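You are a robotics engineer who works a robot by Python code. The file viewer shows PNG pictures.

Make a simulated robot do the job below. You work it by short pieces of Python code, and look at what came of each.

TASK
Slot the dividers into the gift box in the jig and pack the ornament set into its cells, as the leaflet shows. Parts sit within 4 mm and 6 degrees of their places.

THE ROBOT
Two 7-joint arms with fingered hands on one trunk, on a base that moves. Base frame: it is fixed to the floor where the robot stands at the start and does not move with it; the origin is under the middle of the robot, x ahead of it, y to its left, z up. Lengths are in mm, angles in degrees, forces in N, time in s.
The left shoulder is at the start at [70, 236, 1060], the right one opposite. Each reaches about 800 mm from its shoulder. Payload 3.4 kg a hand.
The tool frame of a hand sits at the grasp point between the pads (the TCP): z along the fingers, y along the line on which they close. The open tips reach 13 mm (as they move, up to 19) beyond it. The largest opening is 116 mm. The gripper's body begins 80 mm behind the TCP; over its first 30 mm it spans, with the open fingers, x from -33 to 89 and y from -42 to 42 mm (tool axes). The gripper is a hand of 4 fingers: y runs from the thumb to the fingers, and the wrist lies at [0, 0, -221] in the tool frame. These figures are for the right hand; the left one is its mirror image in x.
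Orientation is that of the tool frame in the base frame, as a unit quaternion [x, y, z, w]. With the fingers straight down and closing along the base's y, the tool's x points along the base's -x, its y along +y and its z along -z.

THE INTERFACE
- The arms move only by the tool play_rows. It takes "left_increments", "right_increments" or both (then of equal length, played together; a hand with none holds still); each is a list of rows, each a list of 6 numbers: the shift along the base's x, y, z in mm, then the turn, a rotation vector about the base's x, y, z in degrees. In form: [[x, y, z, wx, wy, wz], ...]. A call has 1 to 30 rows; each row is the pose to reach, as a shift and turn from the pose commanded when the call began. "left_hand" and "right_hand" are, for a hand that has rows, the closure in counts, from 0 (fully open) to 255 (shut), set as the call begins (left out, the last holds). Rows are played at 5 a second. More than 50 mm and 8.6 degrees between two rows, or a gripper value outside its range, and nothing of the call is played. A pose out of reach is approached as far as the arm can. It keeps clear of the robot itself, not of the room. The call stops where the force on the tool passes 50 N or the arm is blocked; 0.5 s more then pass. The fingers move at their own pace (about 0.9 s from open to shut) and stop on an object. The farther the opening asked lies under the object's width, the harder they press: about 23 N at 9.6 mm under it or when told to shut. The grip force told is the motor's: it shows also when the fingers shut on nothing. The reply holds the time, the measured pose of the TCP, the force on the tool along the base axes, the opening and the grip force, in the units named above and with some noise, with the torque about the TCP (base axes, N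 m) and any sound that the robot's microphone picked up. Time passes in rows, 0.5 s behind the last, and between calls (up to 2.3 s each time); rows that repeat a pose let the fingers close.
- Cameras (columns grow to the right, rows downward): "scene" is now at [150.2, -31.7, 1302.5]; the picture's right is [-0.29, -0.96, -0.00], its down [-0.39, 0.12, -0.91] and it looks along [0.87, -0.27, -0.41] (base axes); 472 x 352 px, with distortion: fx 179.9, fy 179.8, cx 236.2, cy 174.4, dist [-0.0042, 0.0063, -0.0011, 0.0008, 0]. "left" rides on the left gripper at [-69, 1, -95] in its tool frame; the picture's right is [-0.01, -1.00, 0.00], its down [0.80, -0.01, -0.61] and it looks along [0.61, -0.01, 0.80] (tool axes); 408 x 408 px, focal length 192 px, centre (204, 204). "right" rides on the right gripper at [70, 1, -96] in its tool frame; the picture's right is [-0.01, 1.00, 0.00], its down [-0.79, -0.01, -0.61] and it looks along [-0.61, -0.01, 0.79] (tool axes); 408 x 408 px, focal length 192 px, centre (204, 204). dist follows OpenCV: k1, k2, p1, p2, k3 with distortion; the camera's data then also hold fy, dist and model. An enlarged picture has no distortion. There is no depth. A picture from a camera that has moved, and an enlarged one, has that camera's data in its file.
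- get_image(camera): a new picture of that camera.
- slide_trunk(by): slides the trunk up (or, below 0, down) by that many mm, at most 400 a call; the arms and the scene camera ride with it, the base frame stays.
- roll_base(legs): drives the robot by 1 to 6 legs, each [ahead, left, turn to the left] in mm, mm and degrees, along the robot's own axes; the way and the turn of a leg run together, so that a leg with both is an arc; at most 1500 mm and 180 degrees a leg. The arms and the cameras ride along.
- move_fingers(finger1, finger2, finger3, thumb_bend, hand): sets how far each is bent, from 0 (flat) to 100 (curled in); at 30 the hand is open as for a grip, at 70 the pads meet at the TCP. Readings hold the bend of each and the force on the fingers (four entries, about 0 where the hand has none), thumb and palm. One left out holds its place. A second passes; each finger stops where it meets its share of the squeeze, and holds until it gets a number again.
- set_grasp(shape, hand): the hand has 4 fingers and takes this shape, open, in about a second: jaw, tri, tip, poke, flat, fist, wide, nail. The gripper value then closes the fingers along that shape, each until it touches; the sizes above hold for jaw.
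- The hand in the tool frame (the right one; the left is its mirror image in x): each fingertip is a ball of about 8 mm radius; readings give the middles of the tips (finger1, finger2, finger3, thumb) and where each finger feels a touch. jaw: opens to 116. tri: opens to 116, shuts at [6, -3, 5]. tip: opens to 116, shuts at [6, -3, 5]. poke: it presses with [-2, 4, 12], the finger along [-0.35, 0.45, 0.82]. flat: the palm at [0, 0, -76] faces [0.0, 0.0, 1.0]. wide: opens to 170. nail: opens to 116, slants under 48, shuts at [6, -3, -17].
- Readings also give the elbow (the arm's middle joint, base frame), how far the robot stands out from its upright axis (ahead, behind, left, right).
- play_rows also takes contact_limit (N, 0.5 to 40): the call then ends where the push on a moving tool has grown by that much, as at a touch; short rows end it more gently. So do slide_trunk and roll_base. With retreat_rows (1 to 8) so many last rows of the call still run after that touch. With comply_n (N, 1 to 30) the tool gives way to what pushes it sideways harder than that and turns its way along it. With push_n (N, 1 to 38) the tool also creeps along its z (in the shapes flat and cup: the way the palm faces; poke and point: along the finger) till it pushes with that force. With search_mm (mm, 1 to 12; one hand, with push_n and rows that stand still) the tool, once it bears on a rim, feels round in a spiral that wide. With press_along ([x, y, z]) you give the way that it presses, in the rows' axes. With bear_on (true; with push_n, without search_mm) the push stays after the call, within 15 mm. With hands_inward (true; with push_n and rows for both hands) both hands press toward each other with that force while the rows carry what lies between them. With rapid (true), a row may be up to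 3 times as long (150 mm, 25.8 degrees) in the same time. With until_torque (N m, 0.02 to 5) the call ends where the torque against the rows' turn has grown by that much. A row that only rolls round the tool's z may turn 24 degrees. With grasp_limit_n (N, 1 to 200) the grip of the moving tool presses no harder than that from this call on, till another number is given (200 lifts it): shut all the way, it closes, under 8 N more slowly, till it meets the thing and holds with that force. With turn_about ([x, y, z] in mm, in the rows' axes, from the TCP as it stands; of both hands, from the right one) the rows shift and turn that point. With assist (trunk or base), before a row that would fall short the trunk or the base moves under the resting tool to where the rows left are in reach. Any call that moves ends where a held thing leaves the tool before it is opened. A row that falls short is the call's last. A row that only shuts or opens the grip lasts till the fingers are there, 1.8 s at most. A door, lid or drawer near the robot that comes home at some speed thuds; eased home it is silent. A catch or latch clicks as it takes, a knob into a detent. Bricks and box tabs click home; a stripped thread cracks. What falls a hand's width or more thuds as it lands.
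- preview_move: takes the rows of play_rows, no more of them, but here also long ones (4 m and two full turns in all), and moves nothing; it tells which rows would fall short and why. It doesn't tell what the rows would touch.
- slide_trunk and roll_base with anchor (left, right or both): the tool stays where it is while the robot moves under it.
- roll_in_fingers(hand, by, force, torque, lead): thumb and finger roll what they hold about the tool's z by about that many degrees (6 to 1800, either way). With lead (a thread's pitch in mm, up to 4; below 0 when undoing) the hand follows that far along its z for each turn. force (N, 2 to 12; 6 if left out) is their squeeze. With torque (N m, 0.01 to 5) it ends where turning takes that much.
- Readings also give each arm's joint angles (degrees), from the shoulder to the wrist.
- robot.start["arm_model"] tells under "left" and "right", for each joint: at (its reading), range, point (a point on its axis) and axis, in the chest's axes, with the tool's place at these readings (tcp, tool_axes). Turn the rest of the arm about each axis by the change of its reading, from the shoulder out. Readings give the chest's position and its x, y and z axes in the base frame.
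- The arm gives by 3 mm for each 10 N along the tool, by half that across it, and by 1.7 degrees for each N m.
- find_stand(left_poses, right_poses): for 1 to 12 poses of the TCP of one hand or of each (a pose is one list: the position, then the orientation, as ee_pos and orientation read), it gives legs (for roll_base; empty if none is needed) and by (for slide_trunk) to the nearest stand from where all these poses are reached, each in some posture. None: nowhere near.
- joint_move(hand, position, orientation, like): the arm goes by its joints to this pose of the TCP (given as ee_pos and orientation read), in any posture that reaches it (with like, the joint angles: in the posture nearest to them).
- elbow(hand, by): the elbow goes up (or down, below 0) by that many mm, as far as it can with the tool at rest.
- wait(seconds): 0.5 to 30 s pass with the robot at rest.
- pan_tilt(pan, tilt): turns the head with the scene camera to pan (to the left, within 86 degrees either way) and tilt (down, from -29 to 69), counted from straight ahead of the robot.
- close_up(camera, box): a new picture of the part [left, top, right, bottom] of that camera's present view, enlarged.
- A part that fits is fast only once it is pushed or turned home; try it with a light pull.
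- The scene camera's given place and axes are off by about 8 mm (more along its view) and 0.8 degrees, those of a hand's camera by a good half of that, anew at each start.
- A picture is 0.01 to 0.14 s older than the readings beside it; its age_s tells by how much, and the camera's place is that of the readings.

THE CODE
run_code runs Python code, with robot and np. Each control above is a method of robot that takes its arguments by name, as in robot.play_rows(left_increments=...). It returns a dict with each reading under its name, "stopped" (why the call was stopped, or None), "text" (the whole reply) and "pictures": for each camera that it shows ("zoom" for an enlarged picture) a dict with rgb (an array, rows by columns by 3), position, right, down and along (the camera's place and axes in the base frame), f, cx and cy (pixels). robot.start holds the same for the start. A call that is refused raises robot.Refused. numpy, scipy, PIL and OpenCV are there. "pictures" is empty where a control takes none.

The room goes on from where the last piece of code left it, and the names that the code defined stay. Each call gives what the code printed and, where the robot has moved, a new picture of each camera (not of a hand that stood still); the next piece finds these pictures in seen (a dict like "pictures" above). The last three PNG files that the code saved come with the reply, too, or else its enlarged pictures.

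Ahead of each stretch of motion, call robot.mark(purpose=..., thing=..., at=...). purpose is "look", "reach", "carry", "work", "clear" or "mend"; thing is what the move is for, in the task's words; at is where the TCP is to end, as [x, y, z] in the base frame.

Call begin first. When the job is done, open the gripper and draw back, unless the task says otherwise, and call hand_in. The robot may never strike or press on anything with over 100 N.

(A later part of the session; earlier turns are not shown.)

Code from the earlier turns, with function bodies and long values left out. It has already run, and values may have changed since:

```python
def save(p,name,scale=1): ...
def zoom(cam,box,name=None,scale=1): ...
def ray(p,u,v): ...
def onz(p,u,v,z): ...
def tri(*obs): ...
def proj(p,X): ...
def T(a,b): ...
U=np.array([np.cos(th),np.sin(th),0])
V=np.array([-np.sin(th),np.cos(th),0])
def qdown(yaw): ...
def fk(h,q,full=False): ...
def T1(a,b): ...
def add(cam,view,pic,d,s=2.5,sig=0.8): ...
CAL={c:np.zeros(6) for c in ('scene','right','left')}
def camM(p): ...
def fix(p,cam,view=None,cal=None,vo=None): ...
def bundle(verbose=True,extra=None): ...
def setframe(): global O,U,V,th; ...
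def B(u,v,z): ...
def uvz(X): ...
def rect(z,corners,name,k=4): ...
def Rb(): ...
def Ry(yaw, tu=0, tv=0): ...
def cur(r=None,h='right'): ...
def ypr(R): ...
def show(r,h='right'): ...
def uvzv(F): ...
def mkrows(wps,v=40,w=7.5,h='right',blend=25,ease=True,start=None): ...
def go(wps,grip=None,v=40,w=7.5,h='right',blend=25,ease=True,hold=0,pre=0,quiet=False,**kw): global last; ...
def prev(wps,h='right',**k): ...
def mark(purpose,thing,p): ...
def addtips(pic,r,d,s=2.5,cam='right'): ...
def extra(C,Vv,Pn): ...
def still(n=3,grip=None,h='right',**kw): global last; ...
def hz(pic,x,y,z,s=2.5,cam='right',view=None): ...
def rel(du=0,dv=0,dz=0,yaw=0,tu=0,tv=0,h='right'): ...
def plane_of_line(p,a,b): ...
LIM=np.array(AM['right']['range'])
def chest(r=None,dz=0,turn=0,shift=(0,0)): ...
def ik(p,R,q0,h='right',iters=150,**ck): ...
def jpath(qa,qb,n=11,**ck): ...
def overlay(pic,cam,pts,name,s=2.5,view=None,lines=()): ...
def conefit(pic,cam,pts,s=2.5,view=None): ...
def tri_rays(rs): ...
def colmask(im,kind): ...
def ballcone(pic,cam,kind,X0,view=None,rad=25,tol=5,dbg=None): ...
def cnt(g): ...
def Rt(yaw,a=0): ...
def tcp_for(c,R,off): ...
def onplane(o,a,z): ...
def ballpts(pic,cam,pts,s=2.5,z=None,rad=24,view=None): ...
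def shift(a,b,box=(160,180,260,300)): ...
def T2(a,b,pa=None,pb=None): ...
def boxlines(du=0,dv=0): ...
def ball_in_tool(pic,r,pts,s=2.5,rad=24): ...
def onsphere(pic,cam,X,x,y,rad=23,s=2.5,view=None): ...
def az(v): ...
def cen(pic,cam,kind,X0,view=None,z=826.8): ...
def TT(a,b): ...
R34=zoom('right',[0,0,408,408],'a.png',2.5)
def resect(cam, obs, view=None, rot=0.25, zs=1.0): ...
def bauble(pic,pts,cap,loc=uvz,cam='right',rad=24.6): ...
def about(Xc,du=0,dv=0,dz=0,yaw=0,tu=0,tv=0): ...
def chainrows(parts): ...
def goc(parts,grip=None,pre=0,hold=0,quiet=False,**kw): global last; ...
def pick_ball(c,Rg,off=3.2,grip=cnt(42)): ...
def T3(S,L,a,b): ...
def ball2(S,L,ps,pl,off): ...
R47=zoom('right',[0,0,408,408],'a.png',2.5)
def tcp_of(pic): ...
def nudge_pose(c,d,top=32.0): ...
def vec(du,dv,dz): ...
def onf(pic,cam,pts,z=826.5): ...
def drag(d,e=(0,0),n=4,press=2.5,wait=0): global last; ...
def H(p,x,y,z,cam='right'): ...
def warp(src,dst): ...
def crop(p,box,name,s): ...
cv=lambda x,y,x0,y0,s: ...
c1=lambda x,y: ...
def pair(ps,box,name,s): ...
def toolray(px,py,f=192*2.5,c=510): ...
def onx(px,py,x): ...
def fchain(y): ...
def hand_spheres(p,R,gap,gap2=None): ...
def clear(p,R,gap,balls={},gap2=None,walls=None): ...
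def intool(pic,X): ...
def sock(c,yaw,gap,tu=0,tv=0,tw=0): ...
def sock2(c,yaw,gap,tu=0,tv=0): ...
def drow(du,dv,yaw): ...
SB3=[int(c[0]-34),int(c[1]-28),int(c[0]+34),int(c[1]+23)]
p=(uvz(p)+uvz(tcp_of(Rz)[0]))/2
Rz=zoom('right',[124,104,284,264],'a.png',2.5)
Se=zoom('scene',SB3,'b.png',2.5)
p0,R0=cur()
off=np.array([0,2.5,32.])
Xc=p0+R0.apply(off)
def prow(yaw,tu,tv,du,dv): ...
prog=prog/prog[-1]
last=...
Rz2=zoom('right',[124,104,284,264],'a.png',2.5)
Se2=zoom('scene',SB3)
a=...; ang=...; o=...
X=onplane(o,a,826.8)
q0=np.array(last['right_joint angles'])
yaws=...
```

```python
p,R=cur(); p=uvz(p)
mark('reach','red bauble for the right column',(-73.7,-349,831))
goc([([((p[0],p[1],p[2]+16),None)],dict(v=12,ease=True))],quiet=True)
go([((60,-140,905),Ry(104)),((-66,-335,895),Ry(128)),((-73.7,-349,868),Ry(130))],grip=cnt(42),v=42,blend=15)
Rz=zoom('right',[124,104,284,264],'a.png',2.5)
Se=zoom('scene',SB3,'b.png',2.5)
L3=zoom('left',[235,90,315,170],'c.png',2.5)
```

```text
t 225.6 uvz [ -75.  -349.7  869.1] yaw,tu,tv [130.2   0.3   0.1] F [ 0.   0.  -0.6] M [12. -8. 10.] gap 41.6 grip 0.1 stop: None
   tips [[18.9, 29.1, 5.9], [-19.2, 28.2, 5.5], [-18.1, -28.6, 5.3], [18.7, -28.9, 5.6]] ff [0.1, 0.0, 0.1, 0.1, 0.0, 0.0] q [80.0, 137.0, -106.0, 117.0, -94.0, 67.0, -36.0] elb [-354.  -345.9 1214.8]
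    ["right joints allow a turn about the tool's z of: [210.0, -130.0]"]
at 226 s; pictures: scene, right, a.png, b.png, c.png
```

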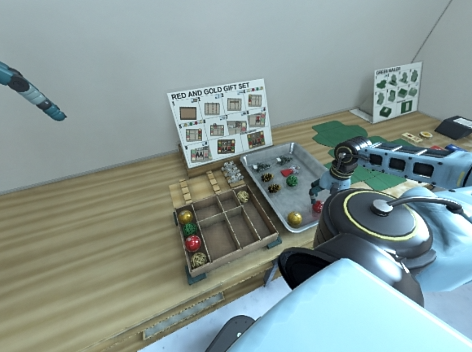

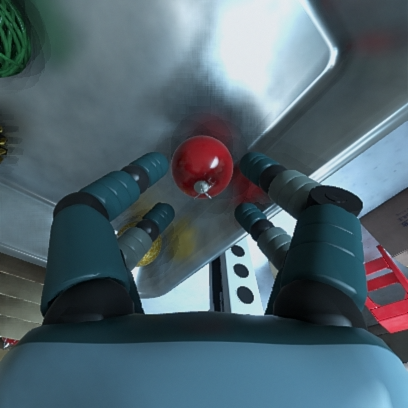

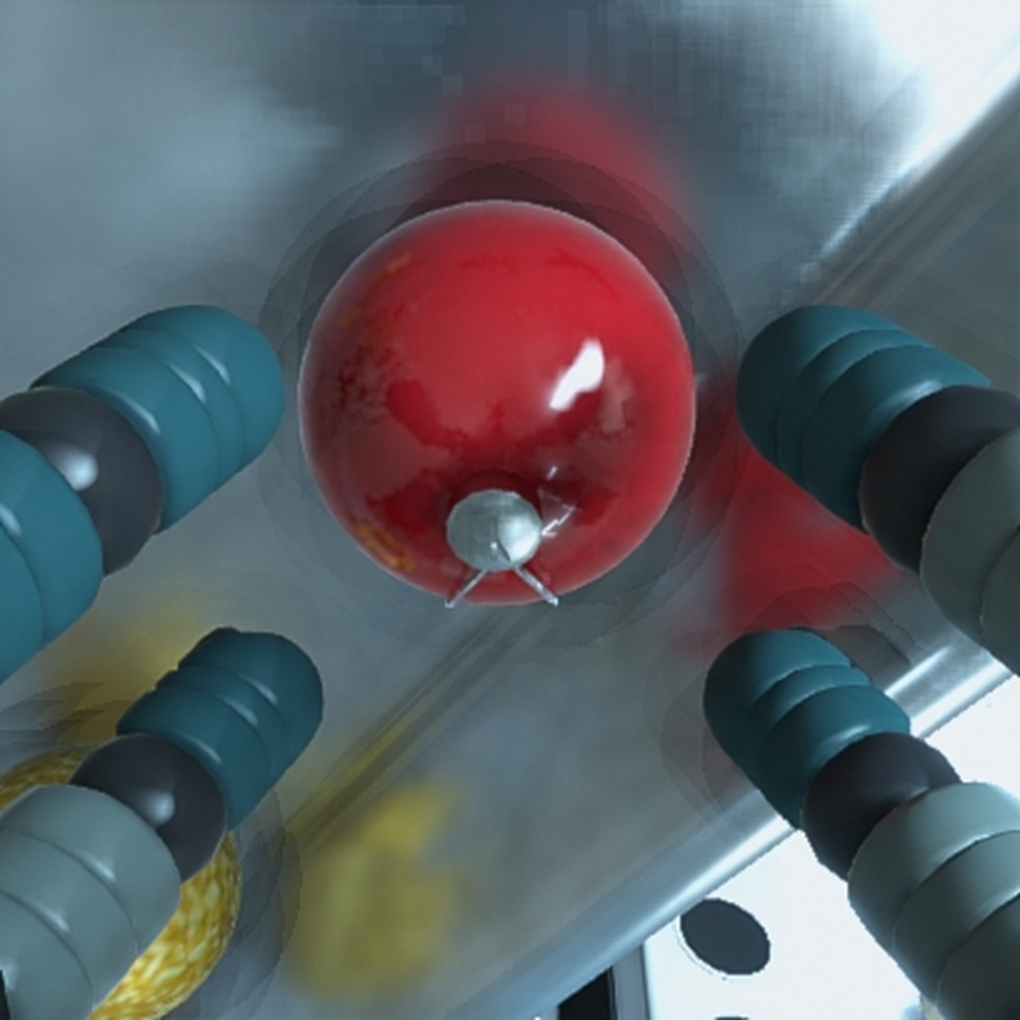

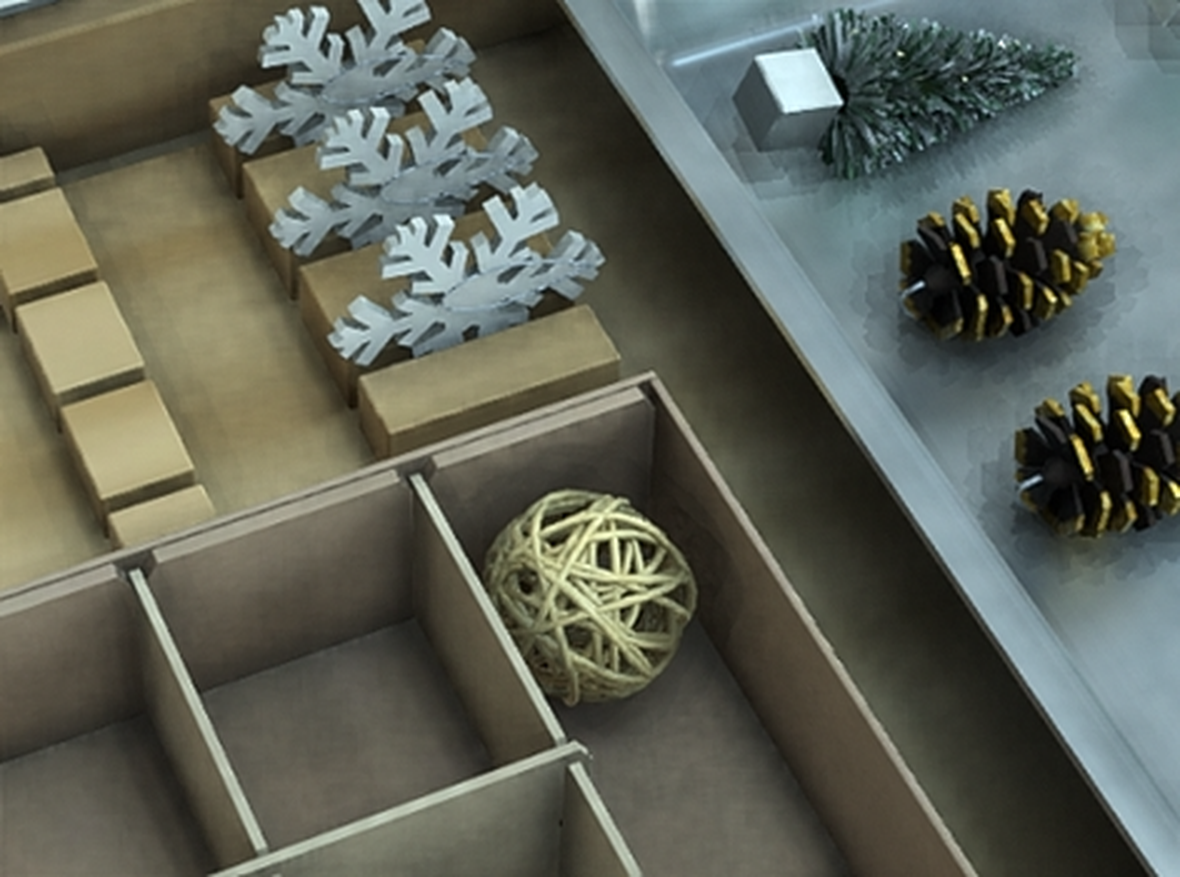

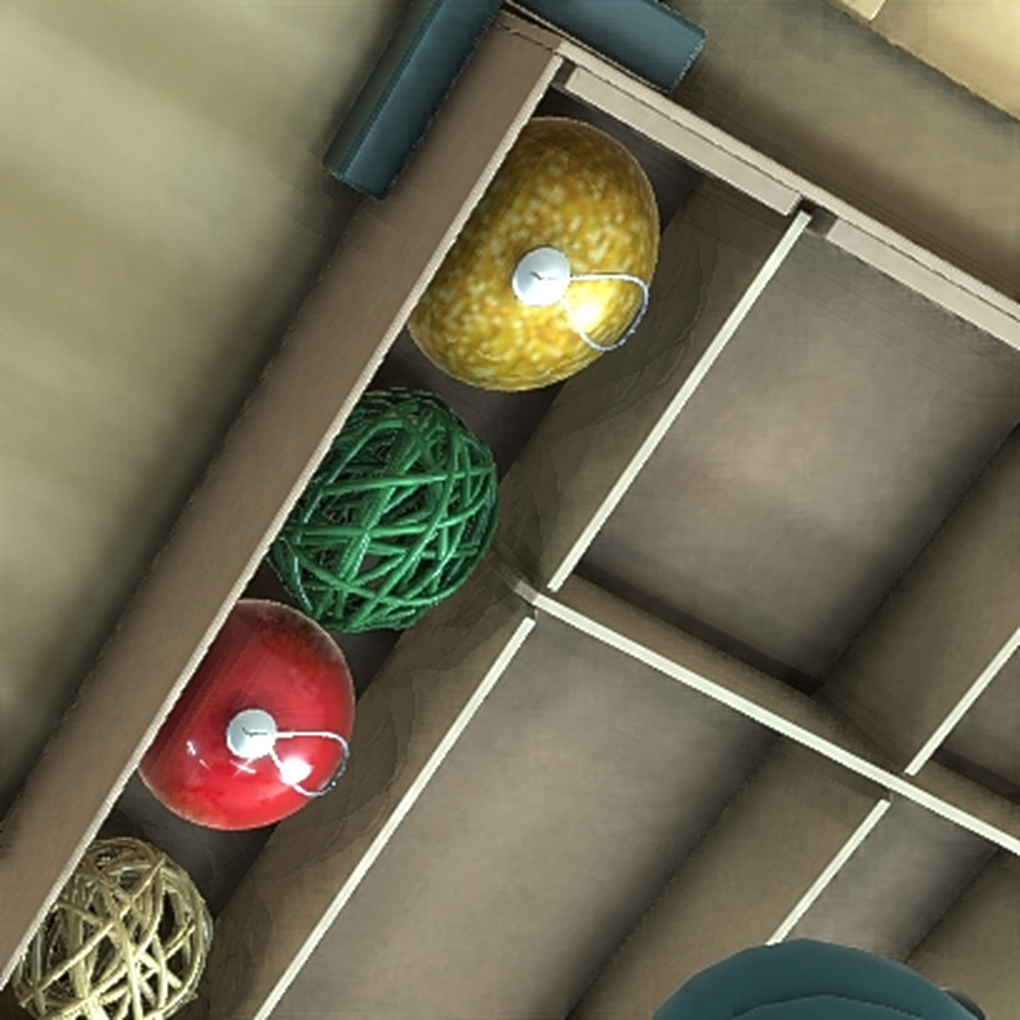

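```python
locS=resect('scene',[(Se,654,373,(113.2,-141.5,855.2)),(Se,563,752,(29.3,-80.6,853.8)),(Se,268,864,(29.3,-13.7,853.8)),(Se,417,480,(None,-80.6,853.8)),(Se,137,574,(None,-13.7,853.8)),(Se,973,865,(None,-141.5,855.2)),(Se,10,592,(113.2,None,855.2))])
o,a,ang=conefit(Se,'scene',[(484,570),(500,530),(545,494),(580,489),(630,503),(675,550),(696,600),(680,650),(640,692),(590,702),(550,698)]); X=onplane(o,a,826.3); print('straw R',np.round(locS(X),1),round(np.linalg.norm(X-o)*np.sin(ang),1))
Xb,d=bauble(Rz,[(299,400),(322,310),(390,232),(495,200),(600,230),(670,305),(695,405),(672,500),(600,578),(400,578),(325,500)],(494,530))
print(intool(Rz,Xb))
for z in (846,850):
    m=(B(*hz(Rz,450,603,z))+B(*hz(Rz,555,602,z)))/2; print(az(m-Xb),np.round(uvz(m),1))
print(ypr(tcp_of(Rz)[1]))
```

```text
box offset [-2.04, 1.01, 0.96, -0.05, -0.03, 0.68] rms 1.31
straw R [  82.4 -110.5  825.2] 24.2
ball [ -74.2 -347.8  826.9] | on floor [ -74.  -348.1  827.6] | cap leans toward +u 0.3, +v -0.2 deg
[ 0.7 -2.1 42.3]
code64:2: RuntimeWarning: invalid value encountered in arcsin
  def az(v): v=uvzv(v); return round(float(np.degrees(np.arctan2(v[1],v[0]))),1), round(float(np.degrees(np.arcsin(v[2]))),1)
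(132.1, nan) [ -85.1 -335.8  846. ]
(132.8, nan) [ -83.3 -338.1  850. ]
[130.3   0.3   0.2]
at 226 s; pictures: none, as the robot has not moved
```

```python
for P_,pts in ((R34,[(414,490),(513,391),(612,490),(513,590),(443,420),(583,420),(443,560),(583,560)]),(R47,[(414,484),(513,384),(612,484),(513,583),(443,414),(583,414),(443,553),(583,553)])):
    o,a,ang=conefit(P_,'right',pts); print(intool(P_,o+a*24.6/np.sin(ang)))
print(CAL['right'])
```

```text
[1.1 0.3 2.2]
[2.3 0.3 3.4]
[-0.3  0.3 -2.1  0.1 -0.2 -0.2]
at 226 s; pictures: none, as the robot has not moved
```

```python
Rh=seen['right']
print('rim',H(Rz,1015,650,850),H(Rz,700,840,850),H(Rz,1015,680,850),H(Rz,650,935,850))
print('foot',H(Rz,830,245,802),H(Rz,420,700,802), H(Rz,1010,90,815))
tg=np.array([-74.2,-347.8,830.5])
for g in (42,39):
    S_=np.vstack(hand_spheres(tg,Ry(132.4),g)); k=np.argsort(S_[:,0]-S_[:,3])
    for z0 in (825,835,845,852):
        m=np.abs(S_[:,2]-z0)<3; print(g,z0,round((S_[m,0]-S_[m,3]).min(),1),end=' | ')
    print()
```

```text
rim [-135.2 -372.2  850. ] [-129.6 -324.4  850. ] [-139.  -369.3  850. ] [-138.3 -305.3  850. ]
foot [-101.1 -385.6  802. ] [-107.3 -285.2  802. ] [ -97.7 -412.5  815. ]
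42 825 -116.4 | 42 835 -121.6 | 42 845 -125.2 | 42 852 -127.6 | 
39 825 -115.3 | 39 835 -120.7 | 39 845 -124.4 | 39 852 -126.9 |
at 226 s; pictures: none, as the robot has not moved
```

```python
p,R=cur(); pp,RR=tcp_of(Rz)
tg=uvz((p+pp)/2+R.apply([-1.4,-2.1,38.9])); print(tg)
go([((tg[0],tg[1],tg[2]+24),Ry(132.3)),(tuple(tg),None)],v=8,blend=3,contact_limit=2.5)
Rz=zoom('right',[124,124,284,284],'a.png',2.5)
```

```text
[ -75.  -346.7  830.3]
t 227.5 uvz [ -74.5 -346.6  848.1] yaw,tu,tv [132.   -0.3   0.2] F [ 0.9 -0.   0.1] M [41. -2. 10.] gap 41.3 grip 0.1 stop: stopped in row 5 (right hand): the force on the tool changed by as much as was asked; the commanded pose now lies on the row's line, as far along as the tool got
   tips [[18.9, 29.1, 5.9], [-18.6, 28.0, 3.3], [-18.1, -28.6, 5.3], [18.7, -28.9, 5.6]] ff [0.0, 0.7, 0.0, 0.0, 0.0, 0.1] q [80.0, 135.0, -109.0, 117.0, -96.0, 64.0, -35.0] elb [-347.3 -346.  1212.6]
    ["right joints allow a turn about the tool's z of: [210.0, -130.0]", "stopped in row 5 (right hand): the force on the tool changed by as much as was asked; the commanded pose now lies on the row's line, as far along as the tool got", 'right_touch: [-, [-22.8, 41.4, -6.6], -, -]']
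at 227 s; pictures: scene, right, a.png
```

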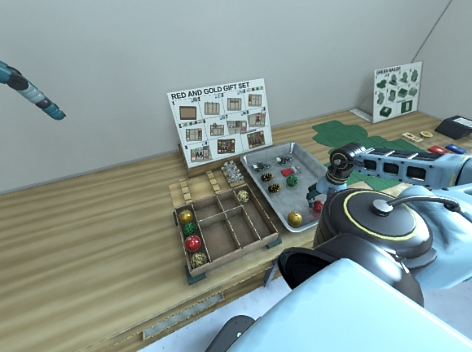

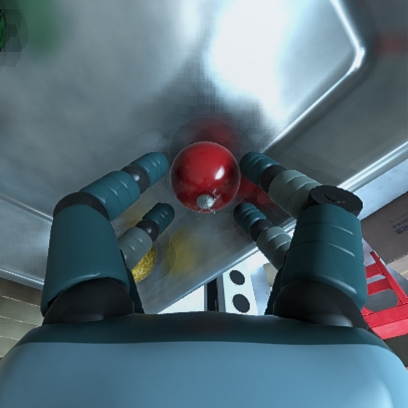

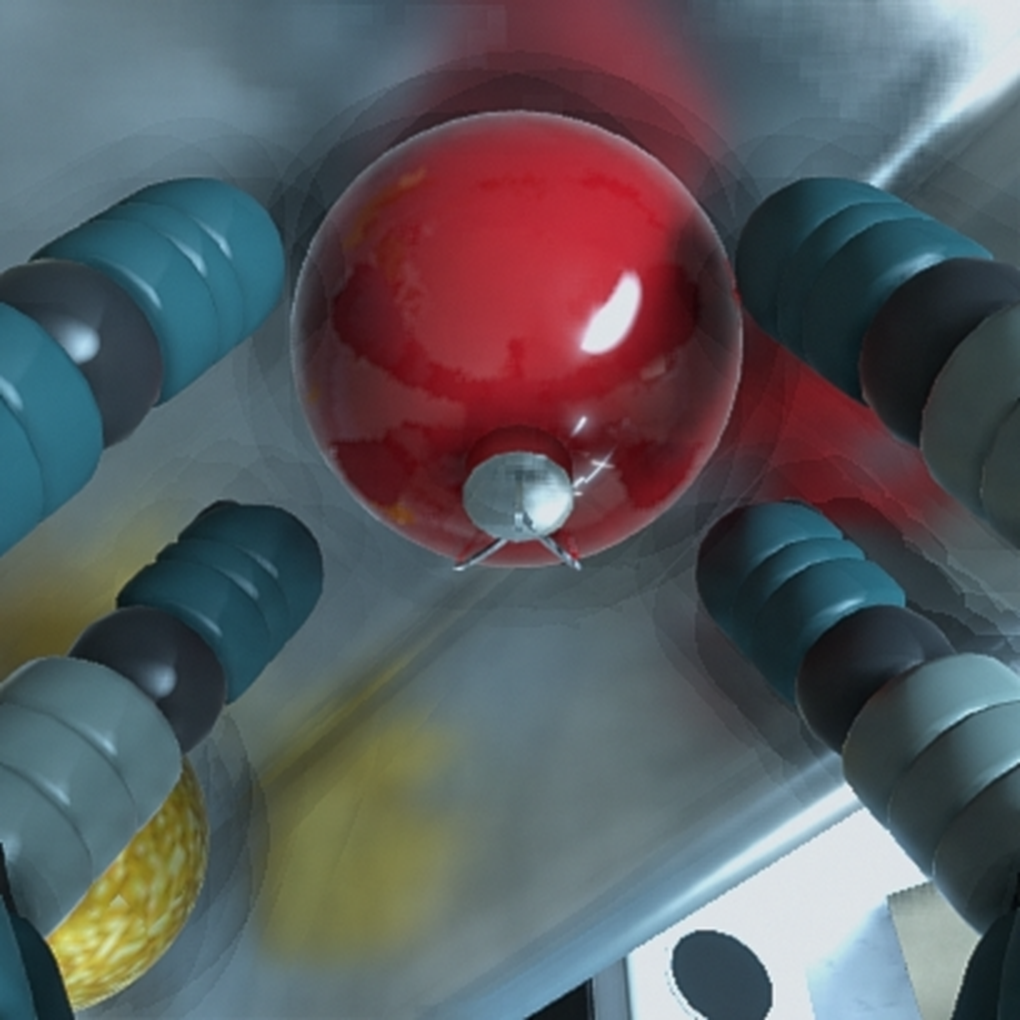

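```python
p,R=cur(); p=uvz(p)
mark('reach','green ball for the right column',(75,-336,834))
go([((p[0]+3,p[1],p[2]+14),None),((p[0]+12,p[1]+1,884),None),((62,-337,884),Ry(112)),((75,-336,868),Ry(110))],grip=cnt(40),v=30,blend=8)
Rz=zoom('right',[124,104,284,264],'a.png',2.5)
St=zoom('scene',[255,160,345,240],'b.png',2.5)
```

```text
t 229.7 uvz [  75.2 -336.6  870.7] yaw,tu,tv [110.3   0.   -0.2] F [-0.3  0.6  0.3] M [  0.   0. -30.] gap 39.5 grip 0.1 stop: None
   tips [[18.7, 28.4, 5.4], [-18.4, 27.8, 5.0], [-19.0, -28.1, 5.0], [19.5, -27.6, 4.6]] ff [0.0, 0.0, 0.1, 0.0, 0.0, 0.0] q [82.0, 108.0, -102.0, 92.0, -88.0, 70.0, -12.0] elb [-215.5 -349.4 1188.5]
    ["right joints allow a turn about the tool's z of: [180.0, -160.0]"]
at 230 s; pictures: scene, right, a.png, b.png
```

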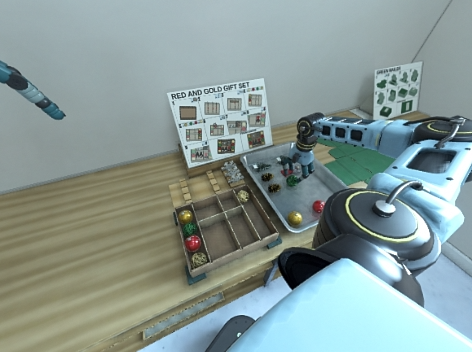

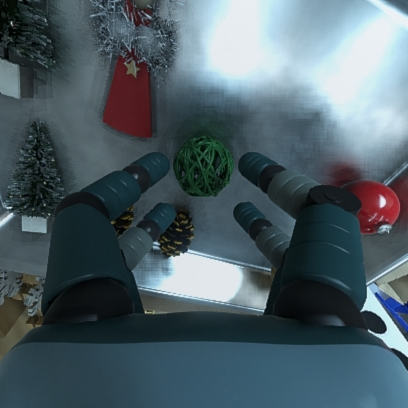

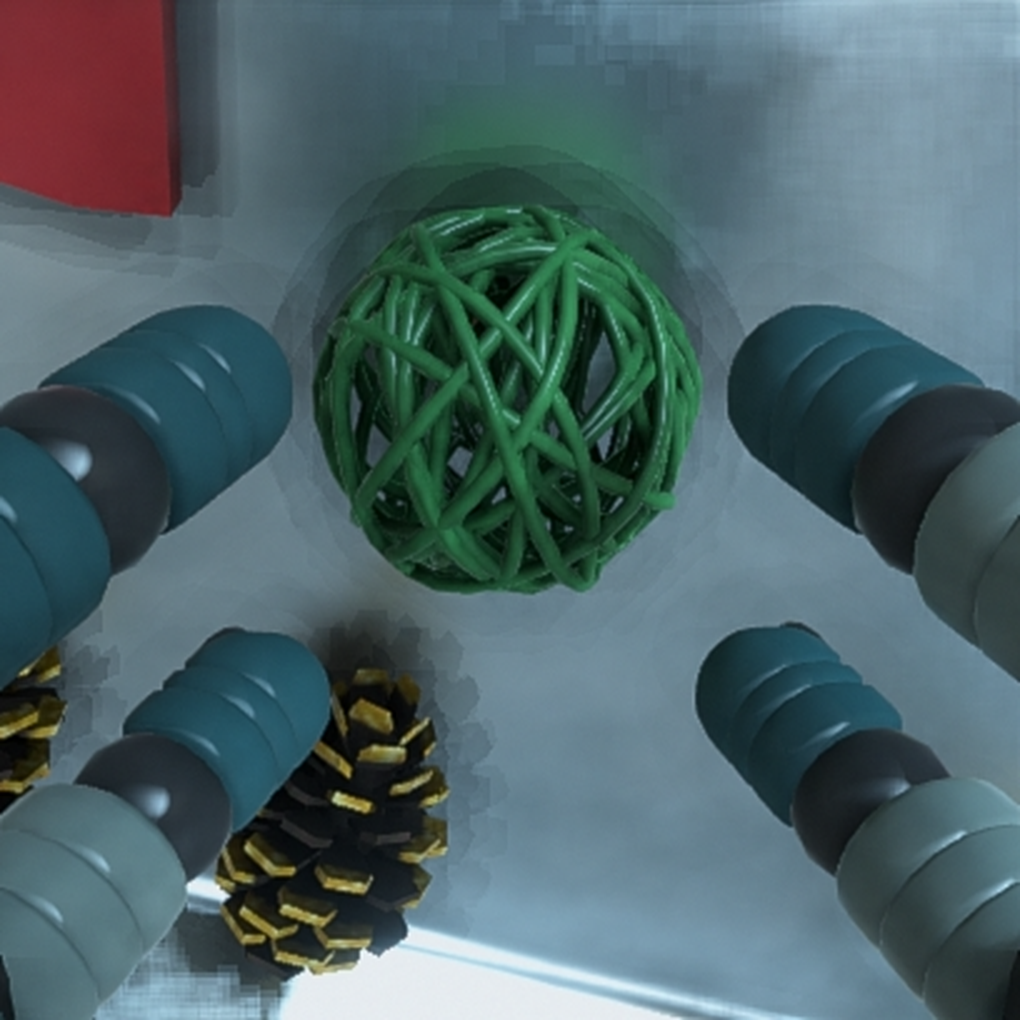

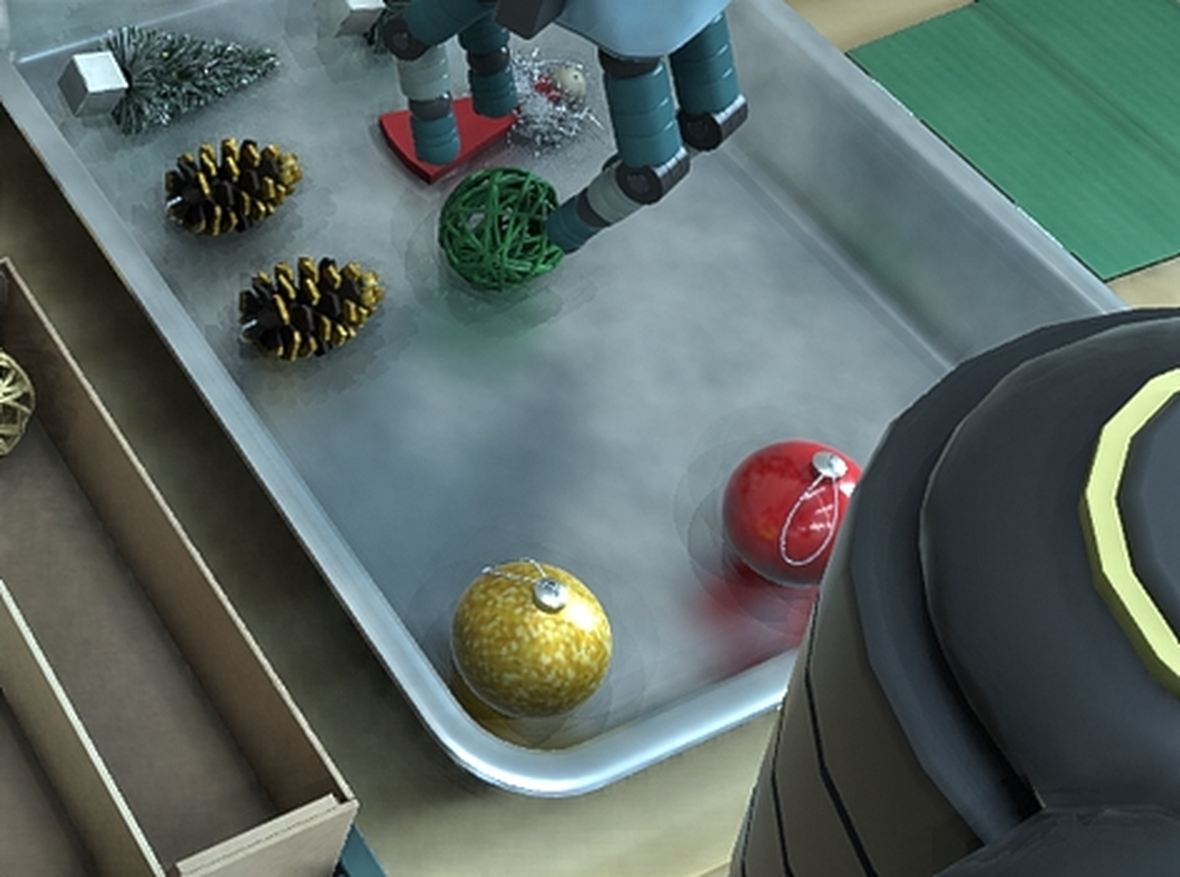

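```python
R_ang=zoom('right',[60,0,210,150],'a.png',2.5); R_tree=zoom('right',[0,100,130,240],'b.png',2.5); R_g=robot.get_image(camera='right')['pictures']['right']
o,a,ang=conefit(Rz,'right',[(313,395),(330,325),(380,258),(440,213),(520,206),(590,228),(660,290),(700,390),(690,465),(655,520),(598,580),(510,593),(430,585),(360,525),(325,460)])
X=onplane(o,a,825.8); t=intool(Rz,X); print('ball',np.round(uvz(X),1),np.linalg.norm(X-o)*np.sin(ang),t,intool(Rz,o+a*24/np.sin(ang)))
p,R=cur(); pp,RR=tcp_of(Rz)
tg=uvz((p+pp)/2+R.apply([t[0]-2.2,t[1]-0.3,t[2]-8.5])); print(tg)
go([((tg[0],tg[1],tg[2]+24),None),(tuple(tg),None)],v=9,blend=3,quiet=True)
still(2,255,grasp_limit_n=1.3)
Rz2=zoom('right',[124,124,284,284],'c.png',2.5)
```

```text
ball [  75.8 -335.4  825.8] 24.14662954438953 [-0.  -1.1 44.2] [ 0.4 -1.  43.4]
[  75.6 -333.7  834.7]
t 233.0 uvz [  75.5 -334.3  832.5] yaw,tu,tv [110.5  -0.1  -0.2] F [-0.4 -0.6  0.7] M [-14.  18.  10.] gap 32.0 grip 1.0 stop: None
   tips [[18.7, 25.3, 4.7], [-18.6, 24.7, 5.5], [-19.0, -24.6, 5.1], [18.1, -24.3, 5.2]] ff [1.4, 2.2, 0.9, 0.1, 2.5, 0.1] q [79.0, 104.0, -106.0, 90.0, -87.0, 63.0, -11.0] elb [-204.  -344.9 1191.1]
    ["right joints allow a turn about the tool's z of: [180.0, -160.0]", 'right_mean force: [0.17, -0.08, 0.3]', 'right_touch: [[14.4, 20.1, 6.0], [-15.0, 19.7, 5.5], [-15.1, -19.0, 4.7], [14.5, -19.0, 4.2]]']
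at 233 s; pictures: scene, right, a.png, b.png, c.png
```

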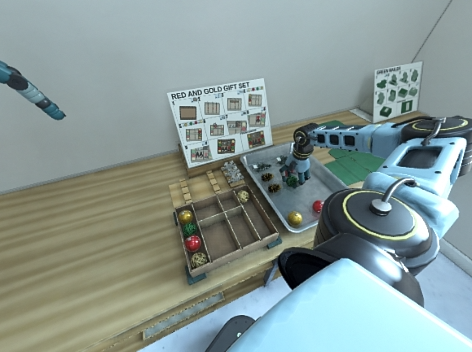

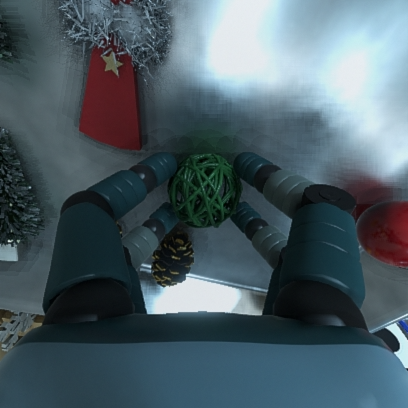

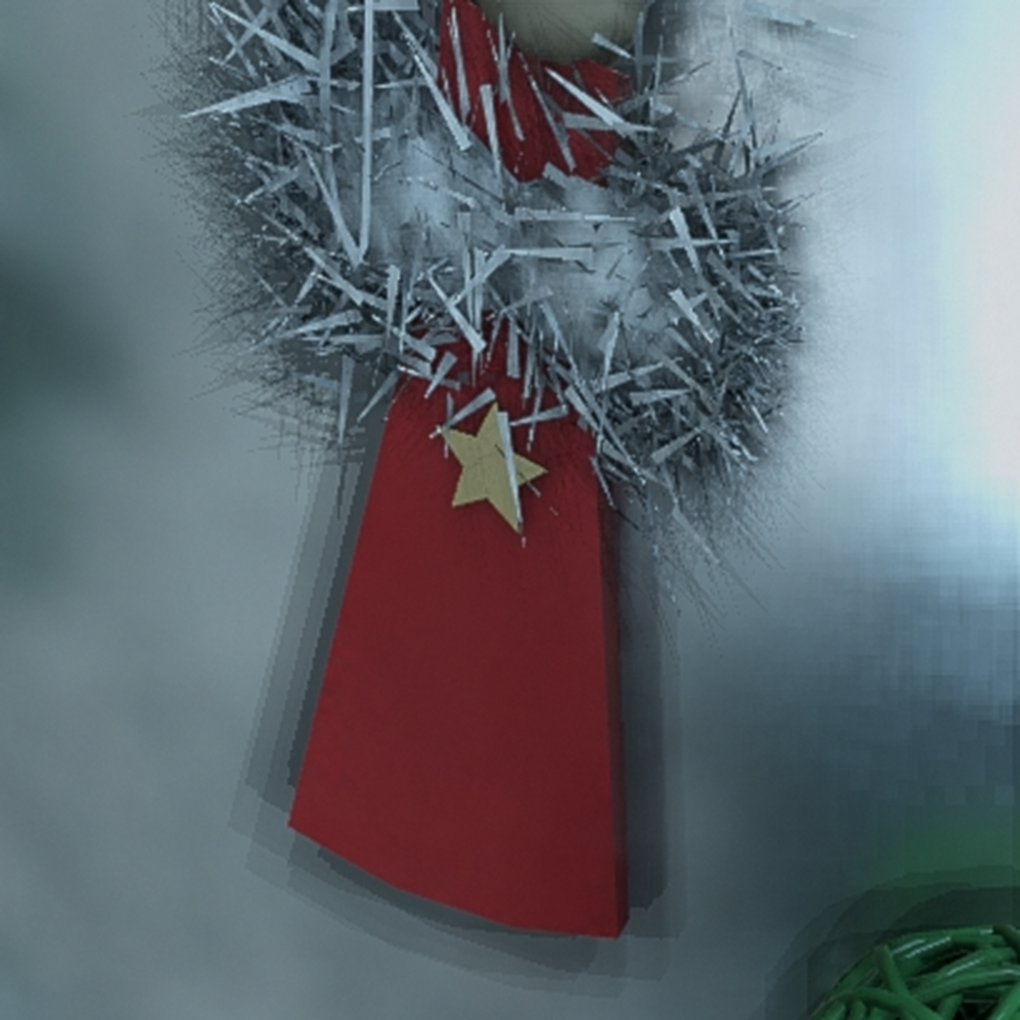

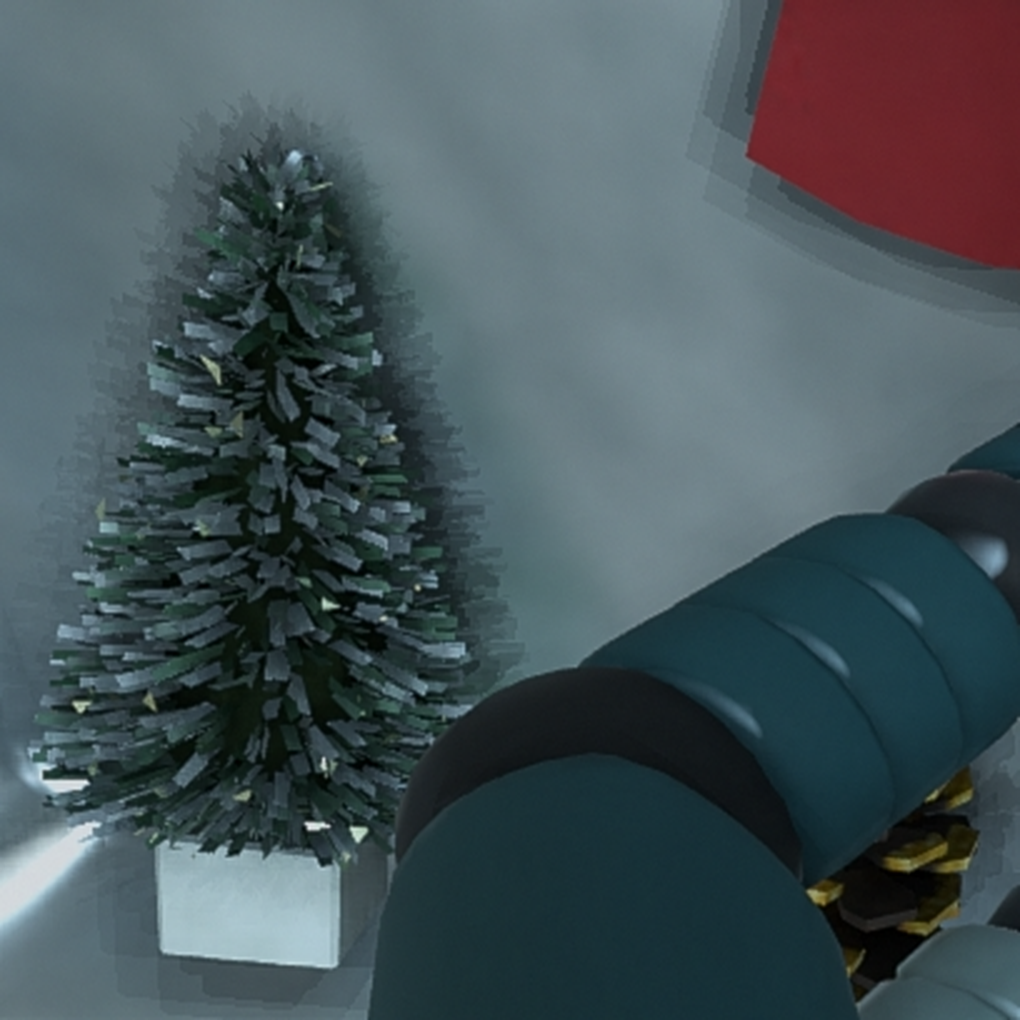

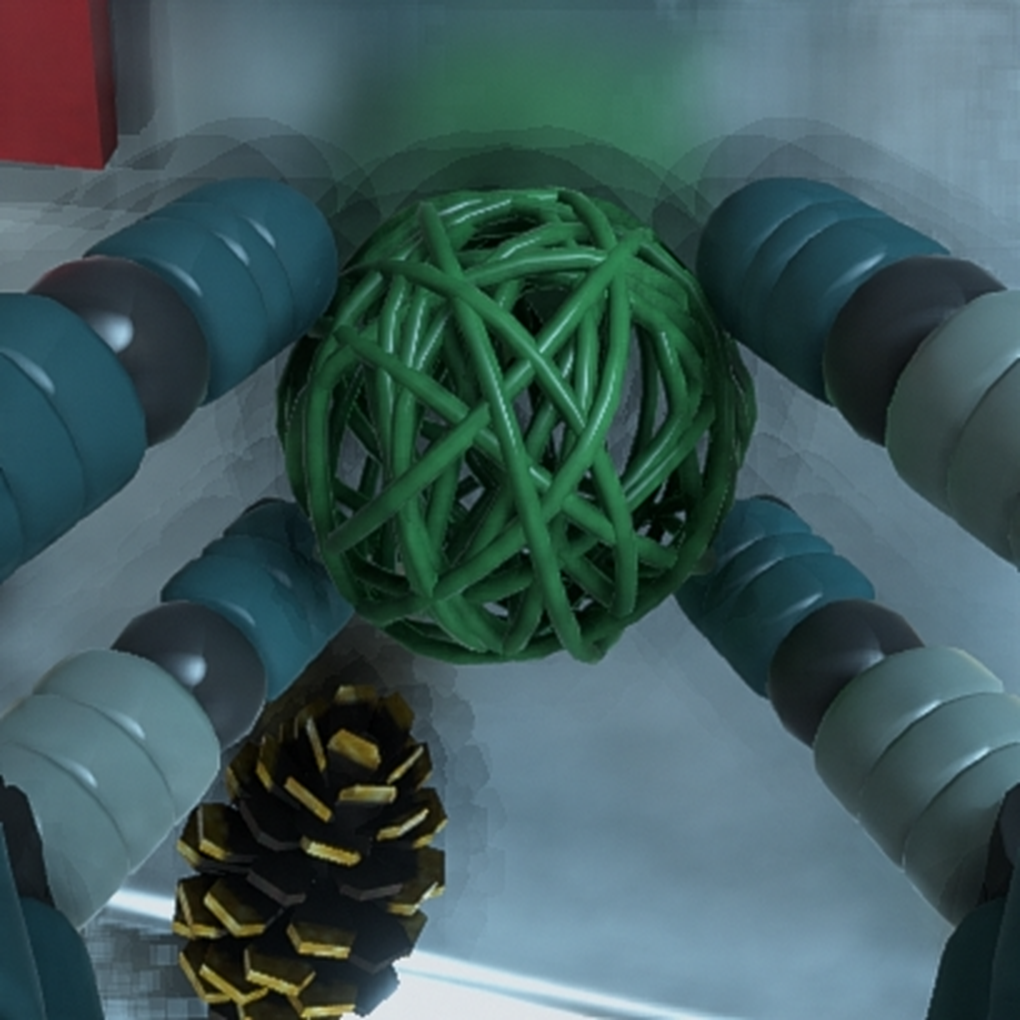

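```python
p,R=cur(); p=uvz(p)
mark('carry','green ball for the right column',(-26.5,-108.6,834))
go([((p[0],p[1],p[2]+30),None),((p[0]-12,p[1]+28,903),None),((-15,-135,903),Ry(91)),((-26.3,-108.6,890),Ry(90)),((-26.3,-108.6,872),None)],v=36,blend=10)
Rz=zoom('right',[124,104,284,264],'a.png',2.5); Rh=robot.get_image(camera='right')['pictures']['right']; save(Rh,'b.png',2.5)
```

```text
t 235.7 uvz [ -27.1 -107.2  872.4] yaw,tu,tv [89.7 -0.1 -0.2] F [-0.7  0.6 -0.4] M [-14.  18.  10.] gap 32.5 grip 1.2 stop: None
   tips [[19.2, 24.3, 3.5], [-18.6, 24.7, 5.5], [-19.1, -25.5, 3.1], [18.1, -24.3, 5.2]] ff [1.1, 2.3, 1.0, 0.1, 2.4, 0.1] q [78.0, 103.0, -101.0, 137.0, -105.0, 73.0, 61.0] elb [-196.6 -344.5 1191.9]
    ["right joints allow a turn about the tool's z of: [110.0, -230.0]", 'right_touch: [[14.0, 19.5, 6.3], [-14.9, 19.3, 5.4], [-15.6, -18.7, 4.9], [14.9, -18.6, 4.0]]']
at 236 s; pictures: scene, right, a.png, b.png
```

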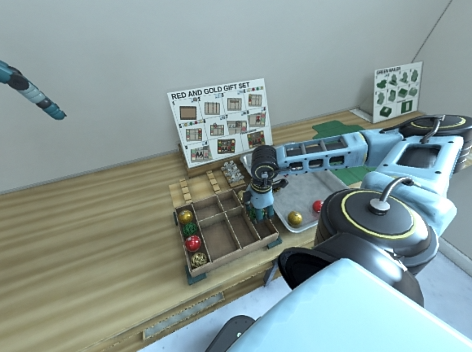

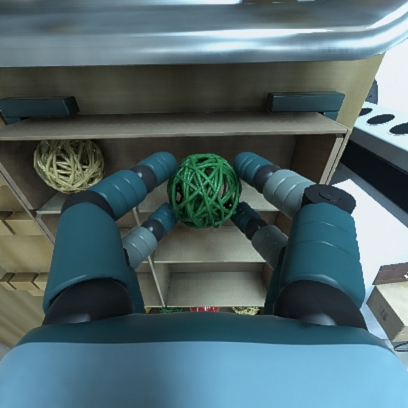

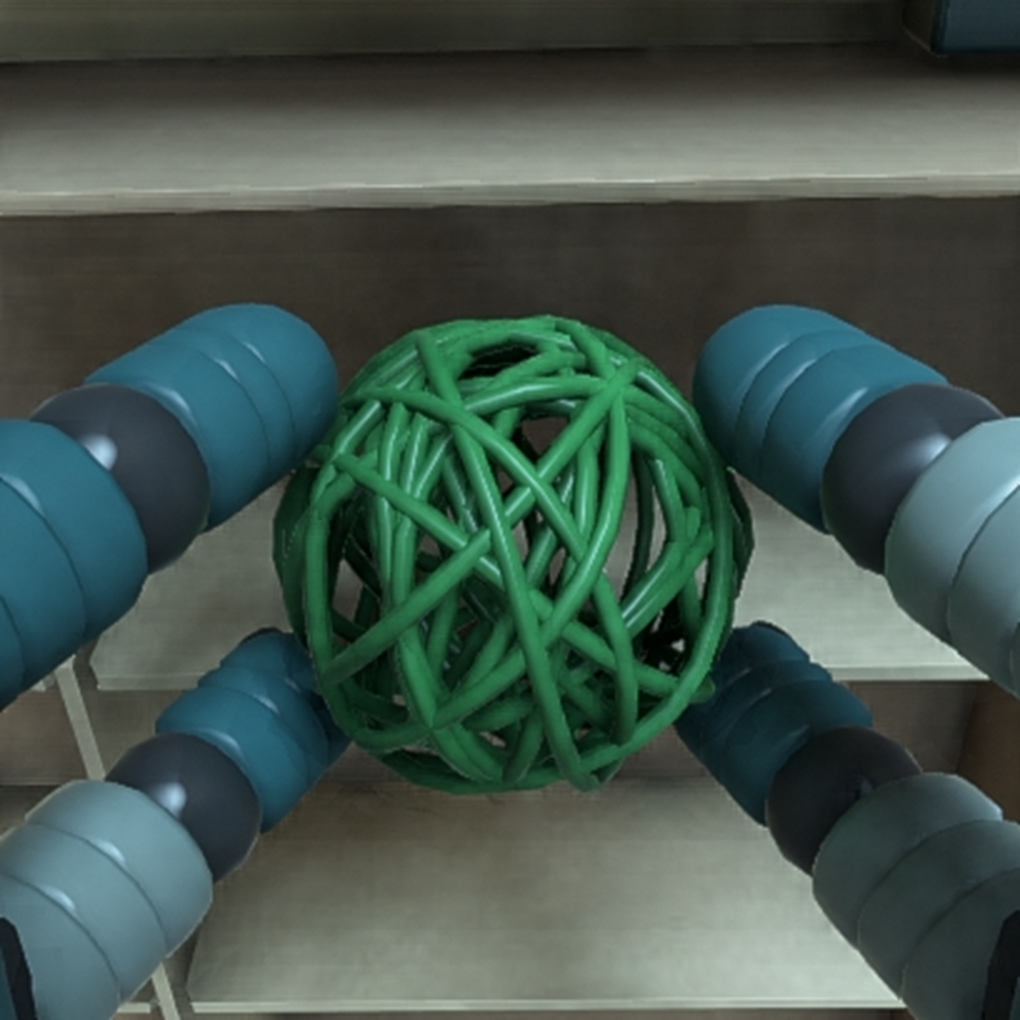

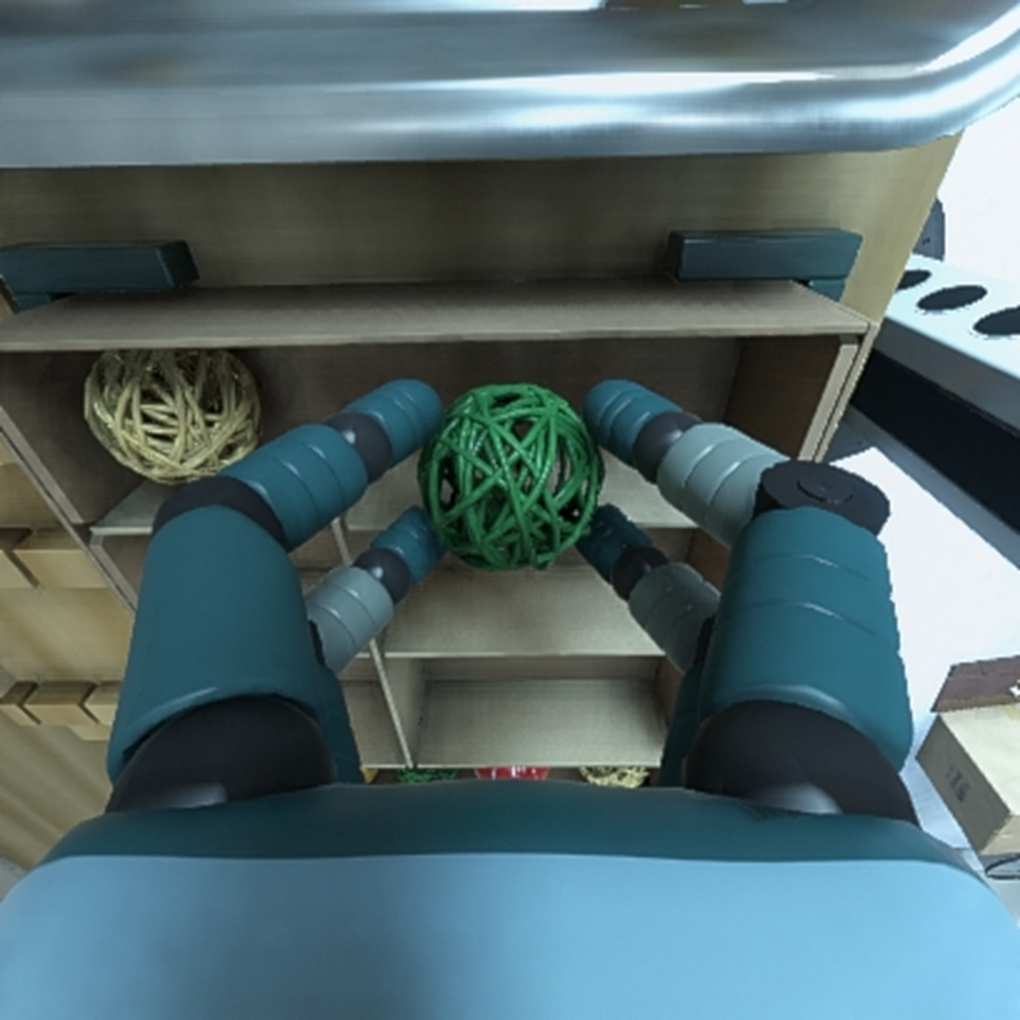

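```python
o,a,ang=conefit(Rz,'right',[(273,540),(292,470),(345,385),(420,328),(520,317),(600,330),(680,395),(742,490),(752,545),(735,625),(700,705),(600,780),(500,794),(410,783),(340,735),(290,615)])
X=o+a*24.1/np.sin(ang); print('ball',np.round(uvz(X),1),intool(Rz,X),'tcp',uvz(tcp_of(Rz)[0]))
print('wall inner',H(Rz,10,216,855.2),H(Rz,1010,196,855.2),'d3',H(Rz,110,677,853.8),H(Rz,900,668,853.8),'cross',H(Rz,75,710,853.8),H(Rz,165,1000,853.8),'liner',H(Rh,841,345,854.2),H(Rh,800,455,854.2))
o,a,ang=conefit(Rh,'right',[(84,400),(92,368),(100,435),(135,468),(175,484),(215,472),(255,440),(260,400),(245,368)])
X=onplane(o,a,826.8); print('straw',np.round(uvz(X),1),np.linalg.norm(X-o)*np.sin(ang))
```

```text
ball [ -25.8 -106.9  866.1] [ 1.3 -0.4  7.2] tcp [ -26.3 -105.6  873.4]
wall inner [  21.1 -139.   855.2] [ -72.5 -139.7  855.2] d3 [ 24.2 -81.8 853.8] [-72.8 -82.5 853.8] cross [ 29.8 -76.4 853.8] [ 29.4 -17.  853.8] liner [-105.7 -137.1  854.2] [-106.6 -106.5  854.2]
straw [  82.2 -109.7  826.8] 23.502463312537344
at 236 s; pictures: none, as the robot has not moved
```

```python
p,R=cur(); p=uvz(p)
go([((p[0]-0.3,p[1]-3.5,p[2]-2),Ry(90.3)),((p[0]-0.3,p[1]-3.5,p[2]-39.3),None)],v=6,blend=1,pre=0,contact_limit=1.5)
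Rz=zoom('right',[124,124,284,284],'a.png',2.5)
```

```text
t 238.0 uvz [ -25.2 -109.7  834.6] yaw,tu,tv [90.1  0.3  0.4] F [ 0.5  0.2 -1. ] M [47. 19.  0.] gap 32.5 grip 1.5 stop: None
   tips [[19.2, 24.3, 3.5], [-18.6, 24.7, 5.5], [-19.1, -25.5, 3.1], [18.1, -24.3, 5.2]] ff [1.2, 2.3, 0.9, 0.0, 2.4, 0.1] q [74.0, 100.0, -105.0, 133.0, -110.0, 66.0, 62.0] elb [-180.5 -337.5 1189.9]
    ["right joints allow a turn about the tool's z of: [110.0, -230.0]", 'right_touch: [[14.0, 19.1, 6.0], [-14.9, 19.1, 5.4], [-15.1, -19.3, 5.2], [15.1, -19.4, 3.9]]']
at 238 s; pictures: scene, right, a.png
```

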